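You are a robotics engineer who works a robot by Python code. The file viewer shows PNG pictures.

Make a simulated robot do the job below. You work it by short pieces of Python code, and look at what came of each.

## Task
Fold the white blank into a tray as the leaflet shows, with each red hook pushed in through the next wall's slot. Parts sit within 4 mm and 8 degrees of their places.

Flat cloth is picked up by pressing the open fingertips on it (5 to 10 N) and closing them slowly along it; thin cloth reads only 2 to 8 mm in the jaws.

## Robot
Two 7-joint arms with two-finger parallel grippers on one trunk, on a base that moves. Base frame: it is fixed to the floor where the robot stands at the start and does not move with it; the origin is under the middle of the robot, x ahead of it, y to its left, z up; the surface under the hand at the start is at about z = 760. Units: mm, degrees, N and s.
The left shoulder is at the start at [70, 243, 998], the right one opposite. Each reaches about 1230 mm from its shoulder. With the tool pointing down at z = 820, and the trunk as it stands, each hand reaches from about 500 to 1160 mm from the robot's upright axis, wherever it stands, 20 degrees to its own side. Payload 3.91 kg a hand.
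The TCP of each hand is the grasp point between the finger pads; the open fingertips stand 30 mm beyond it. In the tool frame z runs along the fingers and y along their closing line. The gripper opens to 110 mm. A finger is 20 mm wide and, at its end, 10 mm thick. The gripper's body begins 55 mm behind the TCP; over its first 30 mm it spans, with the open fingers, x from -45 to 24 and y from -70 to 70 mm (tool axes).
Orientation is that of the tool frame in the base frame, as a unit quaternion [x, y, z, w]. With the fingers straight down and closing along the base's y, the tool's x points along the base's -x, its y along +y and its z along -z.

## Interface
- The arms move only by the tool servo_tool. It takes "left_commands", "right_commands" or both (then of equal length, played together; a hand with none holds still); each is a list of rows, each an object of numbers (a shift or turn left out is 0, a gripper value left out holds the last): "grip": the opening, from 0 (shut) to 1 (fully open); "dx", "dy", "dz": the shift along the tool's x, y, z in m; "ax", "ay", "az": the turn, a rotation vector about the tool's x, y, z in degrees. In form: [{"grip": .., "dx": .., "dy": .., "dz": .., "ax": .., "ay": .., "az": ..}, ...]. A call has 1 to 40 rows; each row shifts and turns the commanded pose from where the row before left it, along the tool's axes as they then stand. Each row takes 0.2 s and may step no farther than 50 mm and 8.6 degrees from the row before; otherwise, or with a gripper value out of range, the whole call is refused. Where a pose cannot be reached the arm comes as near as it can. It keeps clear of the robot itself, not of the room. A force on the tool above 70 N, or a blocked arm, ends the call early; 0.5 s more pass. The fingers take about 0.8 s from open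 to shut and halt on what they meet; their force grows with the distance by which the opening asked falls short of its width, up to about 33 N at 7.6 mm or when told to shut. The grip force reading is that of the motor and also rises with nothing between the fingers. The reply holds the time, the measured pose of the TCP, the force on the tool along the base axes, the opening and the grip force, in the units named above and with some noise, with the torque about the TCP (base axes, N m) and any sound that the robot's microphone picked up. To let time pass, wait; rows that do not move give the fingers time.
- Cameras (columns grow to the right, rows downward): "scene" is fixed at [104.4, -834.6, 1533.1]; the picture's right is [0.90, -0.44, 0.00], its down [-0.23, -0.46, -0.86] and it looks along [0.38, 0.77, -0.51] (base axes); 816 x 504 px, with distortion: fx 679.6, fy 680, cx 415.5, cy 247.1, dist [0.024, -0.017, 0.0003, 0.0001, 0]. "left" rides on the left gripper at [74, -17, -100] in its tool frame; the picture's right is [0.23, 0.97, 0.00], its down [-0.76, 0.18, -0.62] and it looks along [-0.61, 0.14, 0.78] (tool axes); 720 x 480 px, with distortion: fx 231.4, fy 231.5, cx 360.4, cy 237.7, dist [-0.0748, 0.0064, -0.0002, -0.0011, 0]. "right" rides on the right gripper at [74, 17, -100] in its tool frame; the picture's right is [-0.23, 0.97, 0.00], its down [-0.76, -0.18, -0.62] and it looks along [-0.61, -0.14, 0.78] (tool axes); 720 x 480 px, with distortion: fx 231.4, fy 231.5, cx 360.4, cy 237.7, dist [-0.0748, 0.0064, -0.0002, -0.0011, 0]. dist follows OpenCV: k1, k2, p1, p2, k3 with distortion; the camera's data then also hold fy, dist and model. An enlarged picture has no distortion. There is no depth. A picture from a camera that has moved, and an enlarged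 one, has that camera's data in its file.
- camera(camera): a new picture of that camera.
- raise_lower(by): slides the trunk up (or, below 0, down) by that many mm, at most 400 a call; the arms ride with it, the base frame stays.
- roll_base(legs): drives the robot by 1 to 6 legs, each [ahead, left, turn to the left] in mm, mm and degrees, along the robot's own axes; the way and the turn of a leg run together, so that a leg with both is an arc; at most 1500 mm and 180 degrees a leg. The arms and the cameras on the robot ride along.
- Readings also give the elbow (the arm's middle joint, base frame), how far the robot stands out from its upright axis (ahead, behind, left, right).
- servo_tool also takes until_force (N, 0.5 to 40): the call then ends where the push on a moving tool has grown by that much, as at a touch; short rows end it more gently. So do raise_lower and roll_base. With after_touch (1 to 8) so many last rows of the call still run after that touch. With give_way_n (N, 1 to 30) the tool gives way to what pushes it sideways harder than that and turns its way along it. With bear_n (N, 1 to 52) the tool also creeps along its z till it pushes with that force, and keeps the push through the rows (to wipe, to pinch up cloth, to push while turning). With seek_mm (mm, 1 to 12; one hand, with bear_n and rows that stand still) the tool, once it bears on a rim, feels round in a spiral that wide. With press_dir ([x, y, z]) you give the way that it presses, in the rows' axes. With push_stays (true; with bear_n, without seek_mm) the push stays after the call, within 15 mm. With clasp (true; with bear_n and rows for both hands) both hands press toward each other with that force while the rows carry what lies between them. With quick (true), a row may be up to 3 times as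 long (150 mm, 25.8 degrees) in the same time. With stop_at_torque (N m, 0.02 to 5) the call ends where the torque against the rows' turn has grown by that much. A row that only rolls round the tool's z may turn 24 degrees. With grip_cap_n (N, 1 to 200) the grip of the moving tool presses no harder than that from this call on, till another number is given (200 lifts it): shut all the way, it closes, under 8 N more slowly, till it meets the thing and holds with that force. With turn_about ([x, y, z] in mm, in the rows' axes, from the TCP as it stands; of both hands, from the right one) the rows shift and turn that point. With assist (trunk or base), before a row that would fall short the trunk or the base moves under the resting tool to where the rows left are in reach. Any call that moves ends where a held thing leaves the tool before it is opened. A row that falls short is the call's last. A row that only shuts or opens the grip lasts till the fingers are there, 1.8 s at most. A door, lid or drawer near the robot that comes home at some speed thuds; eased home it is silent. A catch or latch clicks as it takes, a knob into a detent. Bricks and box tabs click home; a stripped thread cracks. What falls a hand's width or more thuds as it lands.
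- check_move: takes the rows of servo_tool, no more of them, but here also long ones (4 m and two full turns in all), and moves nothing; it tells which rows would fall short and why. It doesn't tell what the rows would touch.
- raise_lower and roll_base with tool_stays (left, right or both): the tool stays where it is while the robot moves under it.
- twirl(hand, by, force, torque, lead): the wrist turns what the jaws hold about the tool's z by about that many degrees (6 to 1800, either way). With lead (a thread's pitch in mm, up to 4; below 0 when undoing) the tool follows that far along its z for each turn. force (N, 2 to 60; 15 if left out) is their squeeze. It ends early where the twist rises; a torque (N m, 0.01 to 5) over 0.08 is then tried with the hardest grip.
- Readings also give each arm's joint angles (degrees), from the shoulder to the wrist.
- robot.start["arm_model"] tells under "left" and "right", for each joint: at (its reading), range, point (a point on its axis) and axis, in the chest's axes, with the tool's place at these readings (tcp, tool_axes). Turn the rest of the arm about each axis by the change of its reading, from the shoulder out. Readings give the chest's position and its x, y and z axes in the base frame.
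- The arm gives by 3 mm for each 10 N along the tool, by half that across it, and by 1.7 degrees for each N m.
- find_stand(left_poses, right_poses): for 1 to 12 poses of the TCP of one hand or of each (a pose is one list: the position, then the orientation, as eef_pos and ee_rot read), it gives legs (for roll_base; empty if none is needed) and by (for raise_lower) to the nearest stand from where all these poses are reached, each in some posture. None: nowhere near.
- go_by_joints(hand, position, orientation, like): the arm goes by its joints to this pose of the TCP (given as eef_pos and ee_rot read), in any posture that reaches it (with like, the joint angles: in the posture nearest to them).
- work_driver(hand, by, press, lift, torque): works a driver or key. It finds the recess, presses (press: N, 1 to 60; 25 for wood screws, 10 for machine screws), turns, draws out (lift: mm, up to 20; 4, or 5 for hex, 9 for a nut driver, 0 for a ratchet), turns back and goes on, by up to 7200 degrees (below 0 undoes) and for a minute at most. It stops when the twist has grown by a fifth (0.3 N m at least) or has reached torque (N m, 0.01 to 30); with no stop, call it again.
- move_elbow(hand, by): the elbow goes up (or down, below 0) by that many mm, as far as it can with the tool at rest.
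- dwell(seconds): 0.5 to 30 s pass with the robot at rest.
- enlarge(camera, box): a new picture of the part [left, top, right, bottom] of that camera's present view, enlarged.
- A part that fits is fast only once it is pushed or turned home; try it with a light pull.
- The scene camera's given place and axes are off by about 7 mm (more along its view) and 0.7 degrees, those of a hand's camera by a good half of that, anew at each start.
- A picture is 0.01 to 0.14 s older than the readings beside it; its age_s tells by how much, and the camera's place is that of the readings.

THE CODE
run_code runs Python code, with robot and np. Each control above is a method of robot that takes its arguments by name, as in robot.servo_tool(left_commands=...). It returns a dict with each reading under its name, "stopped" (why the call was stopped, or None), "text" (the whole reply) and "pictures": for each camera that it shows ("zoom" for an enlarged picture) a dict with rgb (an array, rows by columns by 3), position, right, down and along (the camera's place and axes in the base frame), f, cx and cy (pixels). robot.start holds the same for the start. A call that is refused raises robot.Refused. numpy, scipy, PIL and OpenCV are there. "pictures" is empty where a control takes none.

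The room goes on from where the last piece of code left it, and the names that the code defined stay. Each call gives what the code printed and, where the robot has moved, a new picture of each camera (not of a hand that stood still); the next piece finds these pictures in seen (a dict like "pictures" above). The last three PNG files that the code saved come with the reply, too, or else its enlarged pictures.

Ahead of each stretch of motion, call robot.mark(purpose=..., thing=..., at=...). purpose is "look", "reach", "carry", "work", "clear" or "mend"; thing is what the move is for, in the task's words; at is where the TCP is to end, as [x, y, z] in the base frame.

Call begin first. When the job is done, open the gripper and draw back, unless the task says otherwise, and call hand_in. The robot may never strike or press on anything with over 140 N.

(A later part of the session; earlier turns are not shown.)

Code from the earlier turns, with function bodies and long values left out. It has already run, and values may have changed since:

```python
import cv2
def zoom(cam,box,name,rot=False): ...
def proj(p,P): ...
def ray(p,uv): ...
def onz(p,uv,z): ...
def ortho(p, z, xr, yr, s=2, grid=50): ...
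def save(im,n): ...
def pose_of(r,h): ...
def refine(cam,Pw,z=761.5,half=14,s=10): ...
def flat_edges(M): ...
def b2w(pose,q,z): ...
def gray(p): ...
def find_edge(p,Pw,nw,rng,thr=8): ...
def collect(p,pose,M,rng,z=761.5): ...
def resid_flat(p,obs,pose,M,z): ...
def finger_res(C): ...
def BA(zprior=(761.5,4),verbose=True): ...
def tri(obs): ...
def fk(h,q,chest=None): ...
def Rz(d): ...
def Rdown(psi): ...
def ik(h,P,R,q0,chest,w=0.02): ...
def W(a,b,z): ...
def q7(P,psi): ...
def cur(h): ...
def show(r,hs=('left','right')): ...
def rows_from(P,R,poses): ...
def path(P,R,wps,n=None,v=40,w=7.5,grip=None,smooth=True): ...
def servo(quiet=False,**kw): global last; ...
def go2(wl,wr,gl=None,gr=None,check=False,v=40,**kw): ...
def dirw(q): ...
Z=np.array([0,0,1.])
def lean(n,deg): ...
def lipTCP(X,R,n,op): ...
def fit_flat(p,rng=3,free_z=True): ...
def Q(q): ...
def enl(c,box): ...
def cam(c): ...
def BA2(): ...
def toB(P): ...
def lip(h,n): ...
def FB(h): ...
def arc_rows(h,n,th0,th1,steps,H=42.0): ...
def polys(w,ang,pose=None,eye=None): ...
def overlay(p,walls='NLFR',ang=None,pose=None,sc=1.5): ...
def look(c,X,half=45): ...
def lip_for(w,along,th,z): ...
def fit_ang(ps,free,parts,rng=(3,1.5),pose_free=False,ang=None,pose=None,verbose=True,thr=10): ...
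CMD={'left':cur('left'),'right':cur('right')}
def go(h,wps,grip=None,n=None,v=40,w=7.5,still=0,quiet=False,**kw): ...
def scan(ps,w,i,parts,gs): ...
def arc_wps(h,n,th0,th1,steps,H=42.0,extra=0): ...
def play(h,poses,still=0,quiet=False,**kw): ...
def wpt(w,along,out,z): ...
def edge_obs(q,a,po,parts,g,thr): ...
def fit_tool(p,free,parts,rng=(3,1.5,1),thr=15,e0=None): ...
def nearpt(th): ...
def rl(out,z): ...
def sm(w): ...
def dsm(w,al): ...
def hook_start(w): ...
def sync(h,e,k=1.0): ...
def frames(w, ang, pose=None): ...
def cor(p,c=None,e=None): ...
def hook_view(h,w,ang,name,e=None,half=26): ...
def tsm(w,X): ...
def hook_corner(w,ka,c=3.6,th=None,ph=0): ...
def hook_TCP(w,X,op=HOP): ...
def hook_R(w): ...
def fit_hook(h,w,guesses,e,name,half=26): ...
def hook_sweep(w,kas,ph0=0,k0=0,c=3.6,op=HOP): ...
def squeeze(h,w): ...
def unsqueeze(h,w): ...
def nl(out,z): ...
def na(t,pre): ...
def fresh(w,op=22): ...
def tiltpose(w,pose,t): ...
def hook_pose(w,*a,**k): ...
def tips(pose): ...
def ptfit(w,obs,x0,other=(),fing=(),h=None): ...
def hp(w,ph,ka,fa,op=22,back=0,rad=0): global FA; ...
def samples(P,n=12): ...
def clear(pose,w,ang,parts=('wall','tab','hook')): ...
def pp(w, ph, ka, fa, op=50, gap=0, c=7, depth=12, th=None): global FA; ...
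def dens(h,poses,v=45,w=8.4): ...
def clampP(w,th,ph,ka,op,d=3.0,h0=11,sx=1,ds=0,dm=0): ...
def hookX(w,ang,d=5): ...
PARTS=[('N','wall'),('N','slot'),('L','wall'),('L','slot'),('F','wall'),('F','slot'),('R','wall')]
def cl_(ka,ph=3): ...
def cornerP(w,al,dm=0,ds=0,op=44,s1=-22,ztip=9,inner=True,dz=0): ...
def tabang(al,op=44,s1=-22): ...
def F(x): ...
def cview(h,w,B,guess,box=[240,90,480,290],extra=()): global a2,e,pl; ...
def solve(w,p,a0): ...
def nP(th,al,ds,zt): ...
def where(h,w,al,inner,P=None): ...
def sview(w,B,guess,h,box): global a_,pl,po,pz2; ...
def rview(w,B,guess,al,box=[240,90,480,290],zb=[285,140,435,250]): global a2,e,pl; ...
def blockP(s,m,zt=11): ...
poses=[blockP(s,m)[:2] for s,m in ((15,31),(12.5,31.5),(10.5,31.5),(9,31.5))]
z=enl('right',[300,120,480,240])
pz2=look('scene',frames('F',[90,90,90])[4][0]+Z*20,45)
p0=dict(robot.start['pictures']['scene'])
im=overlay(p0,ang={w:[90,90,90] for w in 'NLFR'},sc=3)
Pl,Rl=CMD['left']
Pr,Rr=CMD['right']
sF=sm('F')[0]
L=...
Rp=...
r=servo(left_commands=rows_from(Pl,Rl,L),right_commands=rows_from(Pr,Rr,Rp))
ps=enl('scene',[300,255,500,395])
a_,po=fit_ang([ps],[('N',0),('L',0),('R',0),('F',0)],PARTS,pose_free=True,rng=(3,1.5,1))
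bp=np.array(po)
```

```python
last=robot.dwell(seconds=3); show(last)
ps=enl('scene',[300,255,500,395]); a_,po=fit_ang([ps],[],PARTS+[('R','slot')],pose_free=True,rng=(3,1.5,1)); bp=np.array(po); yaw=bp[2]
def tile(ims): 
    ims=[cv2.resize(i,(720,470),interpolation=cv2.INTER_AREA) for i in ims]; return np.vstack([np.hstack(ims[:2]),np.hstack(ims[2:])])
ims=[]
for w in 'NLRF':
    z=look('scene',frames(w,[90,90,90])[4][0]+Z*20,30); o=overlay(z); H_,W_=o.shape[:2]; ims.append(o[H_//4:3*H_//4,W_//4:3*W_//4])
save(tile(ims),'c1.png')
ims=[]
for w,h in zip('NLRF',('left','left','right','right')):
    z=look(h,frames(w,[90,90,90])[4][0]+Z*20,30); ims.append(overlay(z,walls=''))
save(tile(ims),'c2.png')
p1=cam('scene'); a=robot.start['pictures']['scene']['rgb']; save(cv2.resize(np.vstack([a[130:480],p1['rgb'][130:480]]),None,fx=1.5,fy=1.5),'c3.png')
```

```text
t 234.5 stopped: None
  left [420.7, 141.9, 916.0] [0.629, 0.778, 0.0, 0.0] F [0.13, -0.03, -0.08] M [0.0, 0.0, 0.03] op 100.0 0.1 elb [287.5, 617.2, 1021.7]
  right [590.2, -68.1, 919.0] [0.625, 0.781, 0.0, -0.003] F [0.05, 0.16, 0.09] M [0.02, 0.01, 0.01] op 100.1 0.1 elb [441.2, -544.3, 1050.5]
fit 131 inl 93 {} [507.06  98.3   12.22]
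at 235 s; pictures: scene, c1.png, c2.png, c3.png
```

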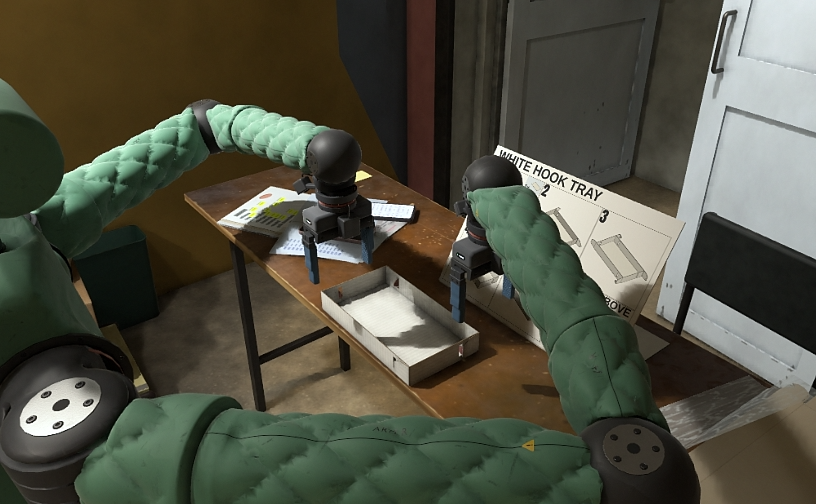

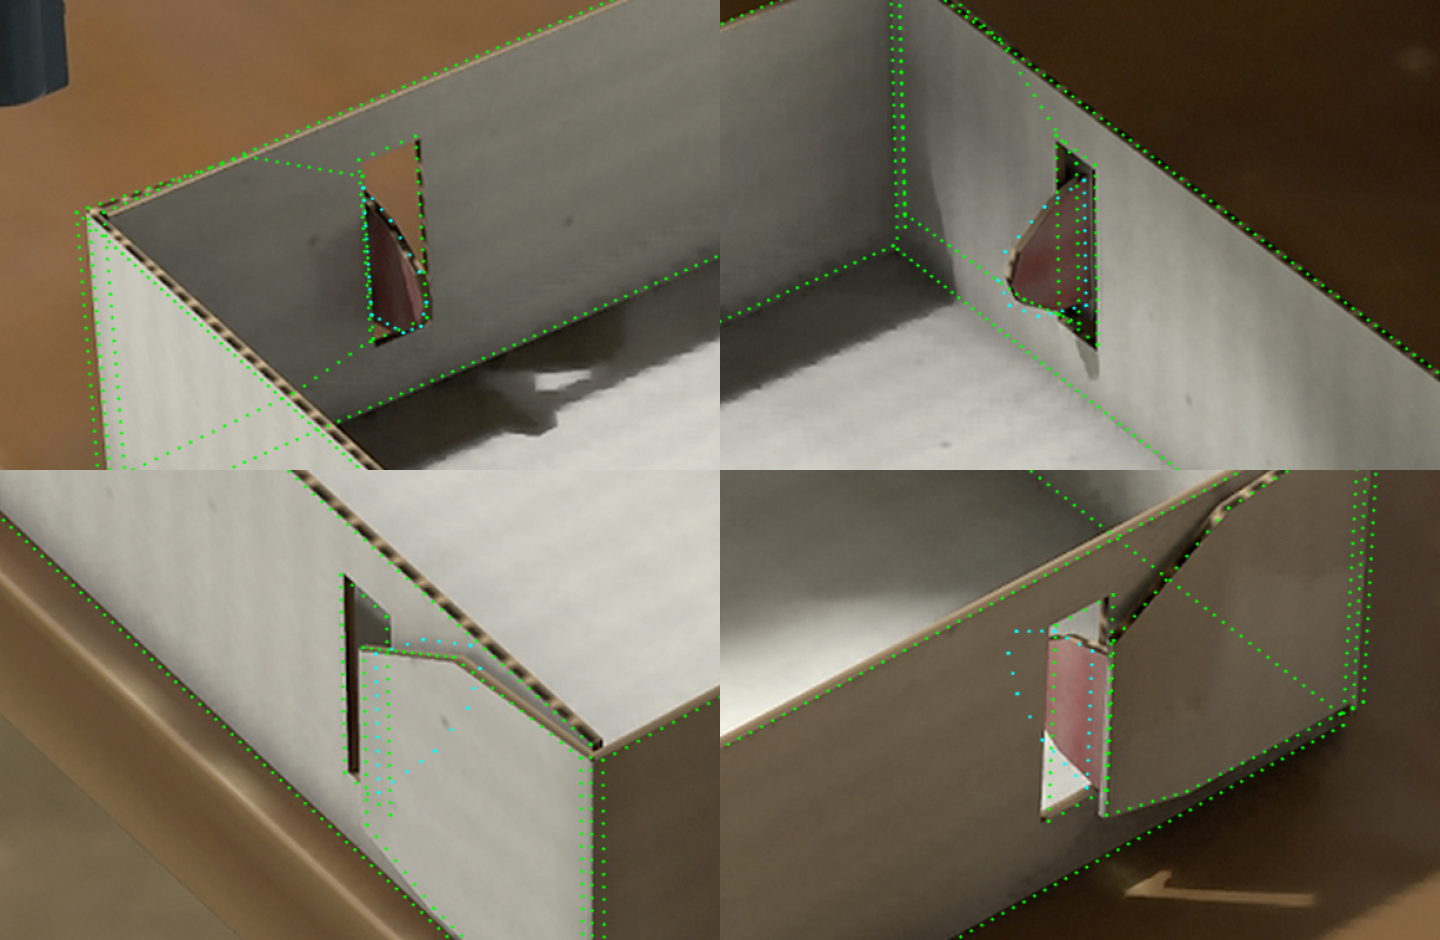

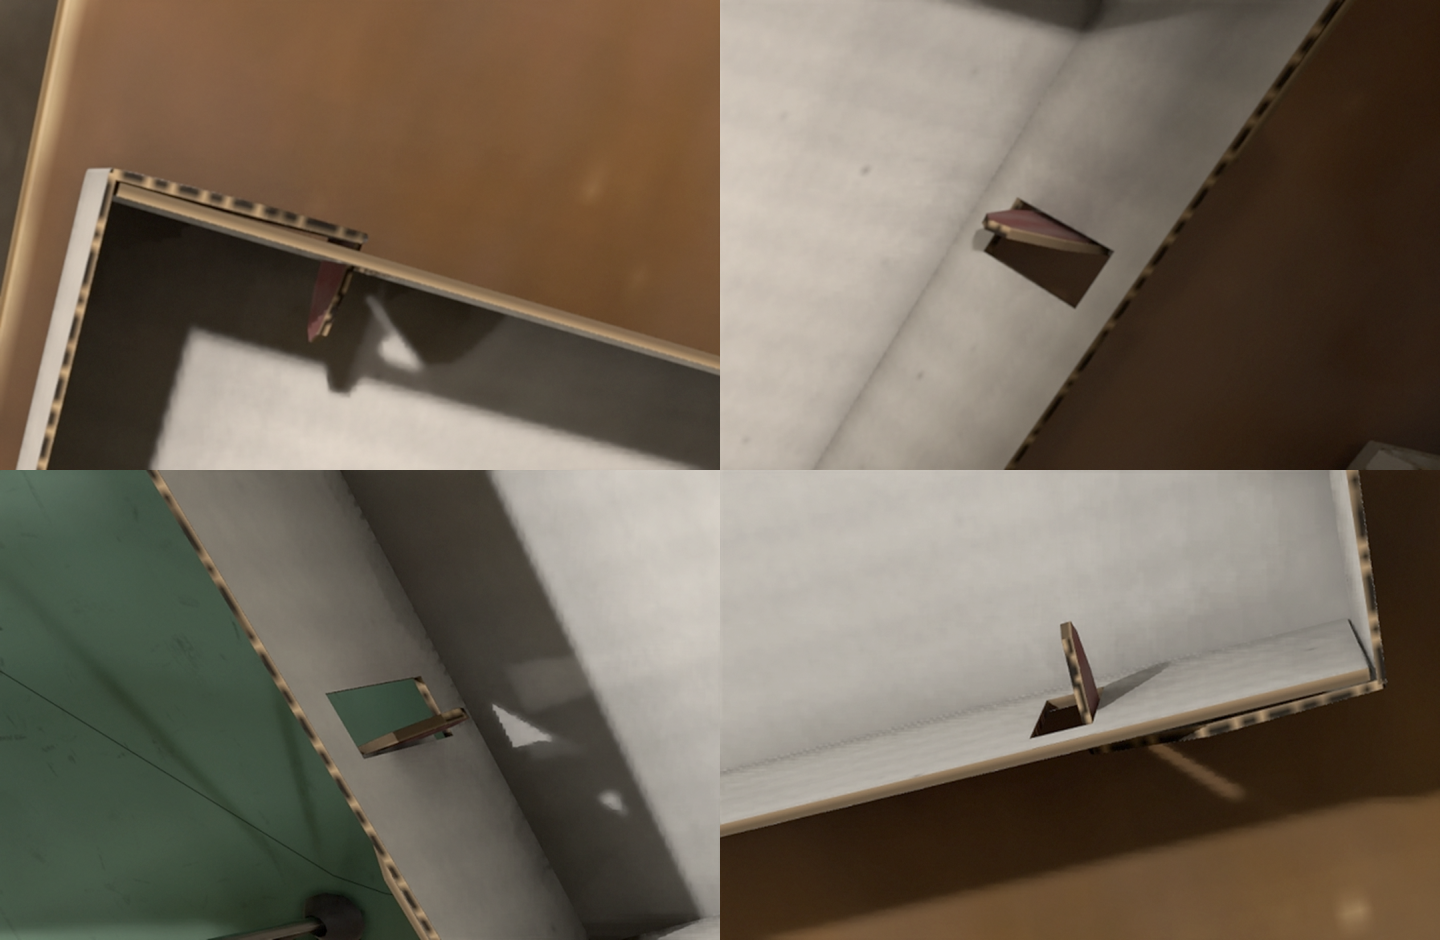

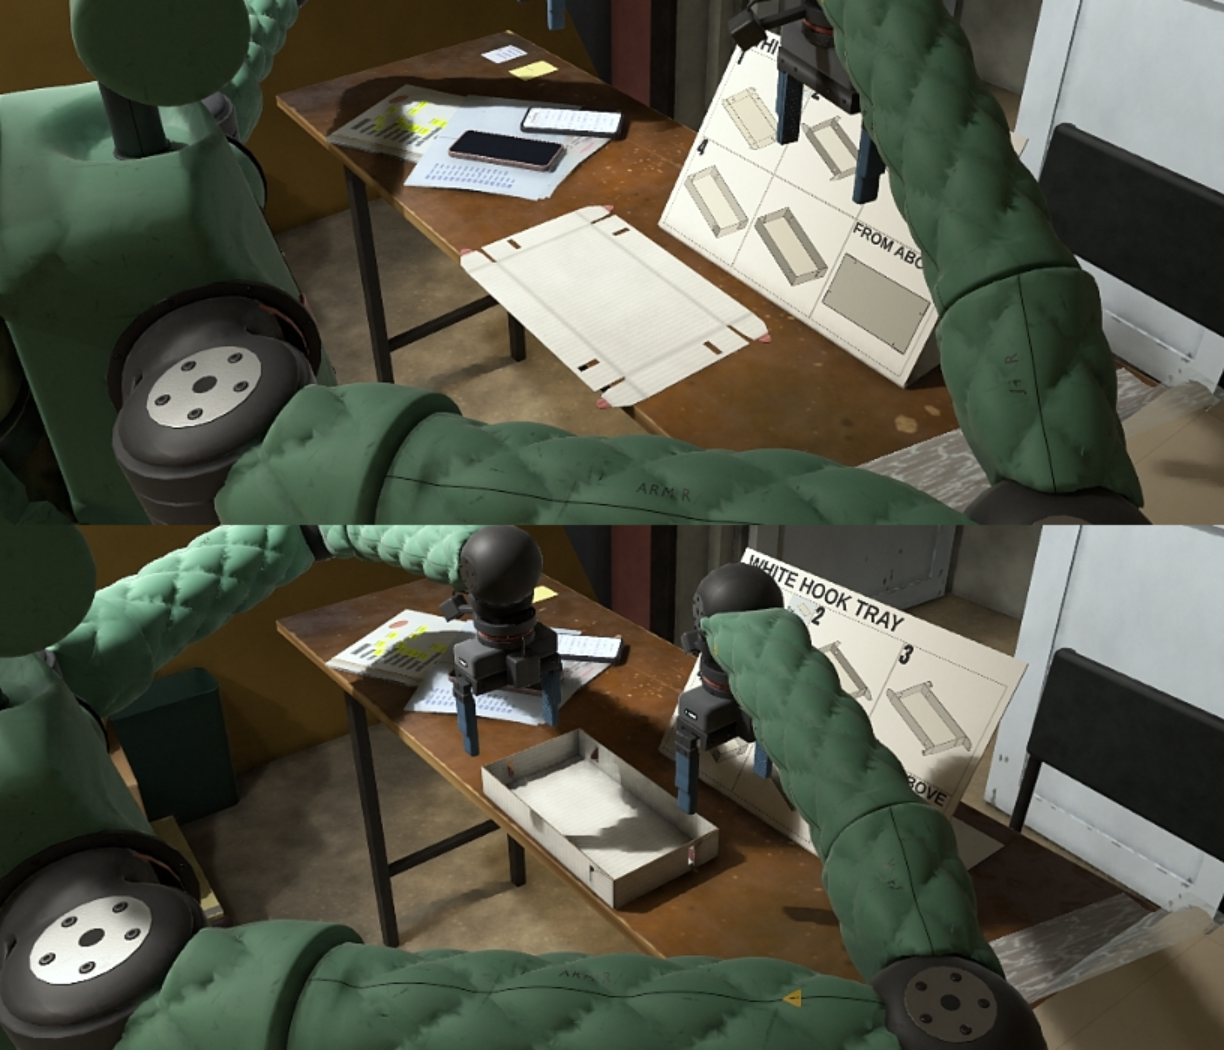

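Request:
hand_in()

```text
Handed in.
```

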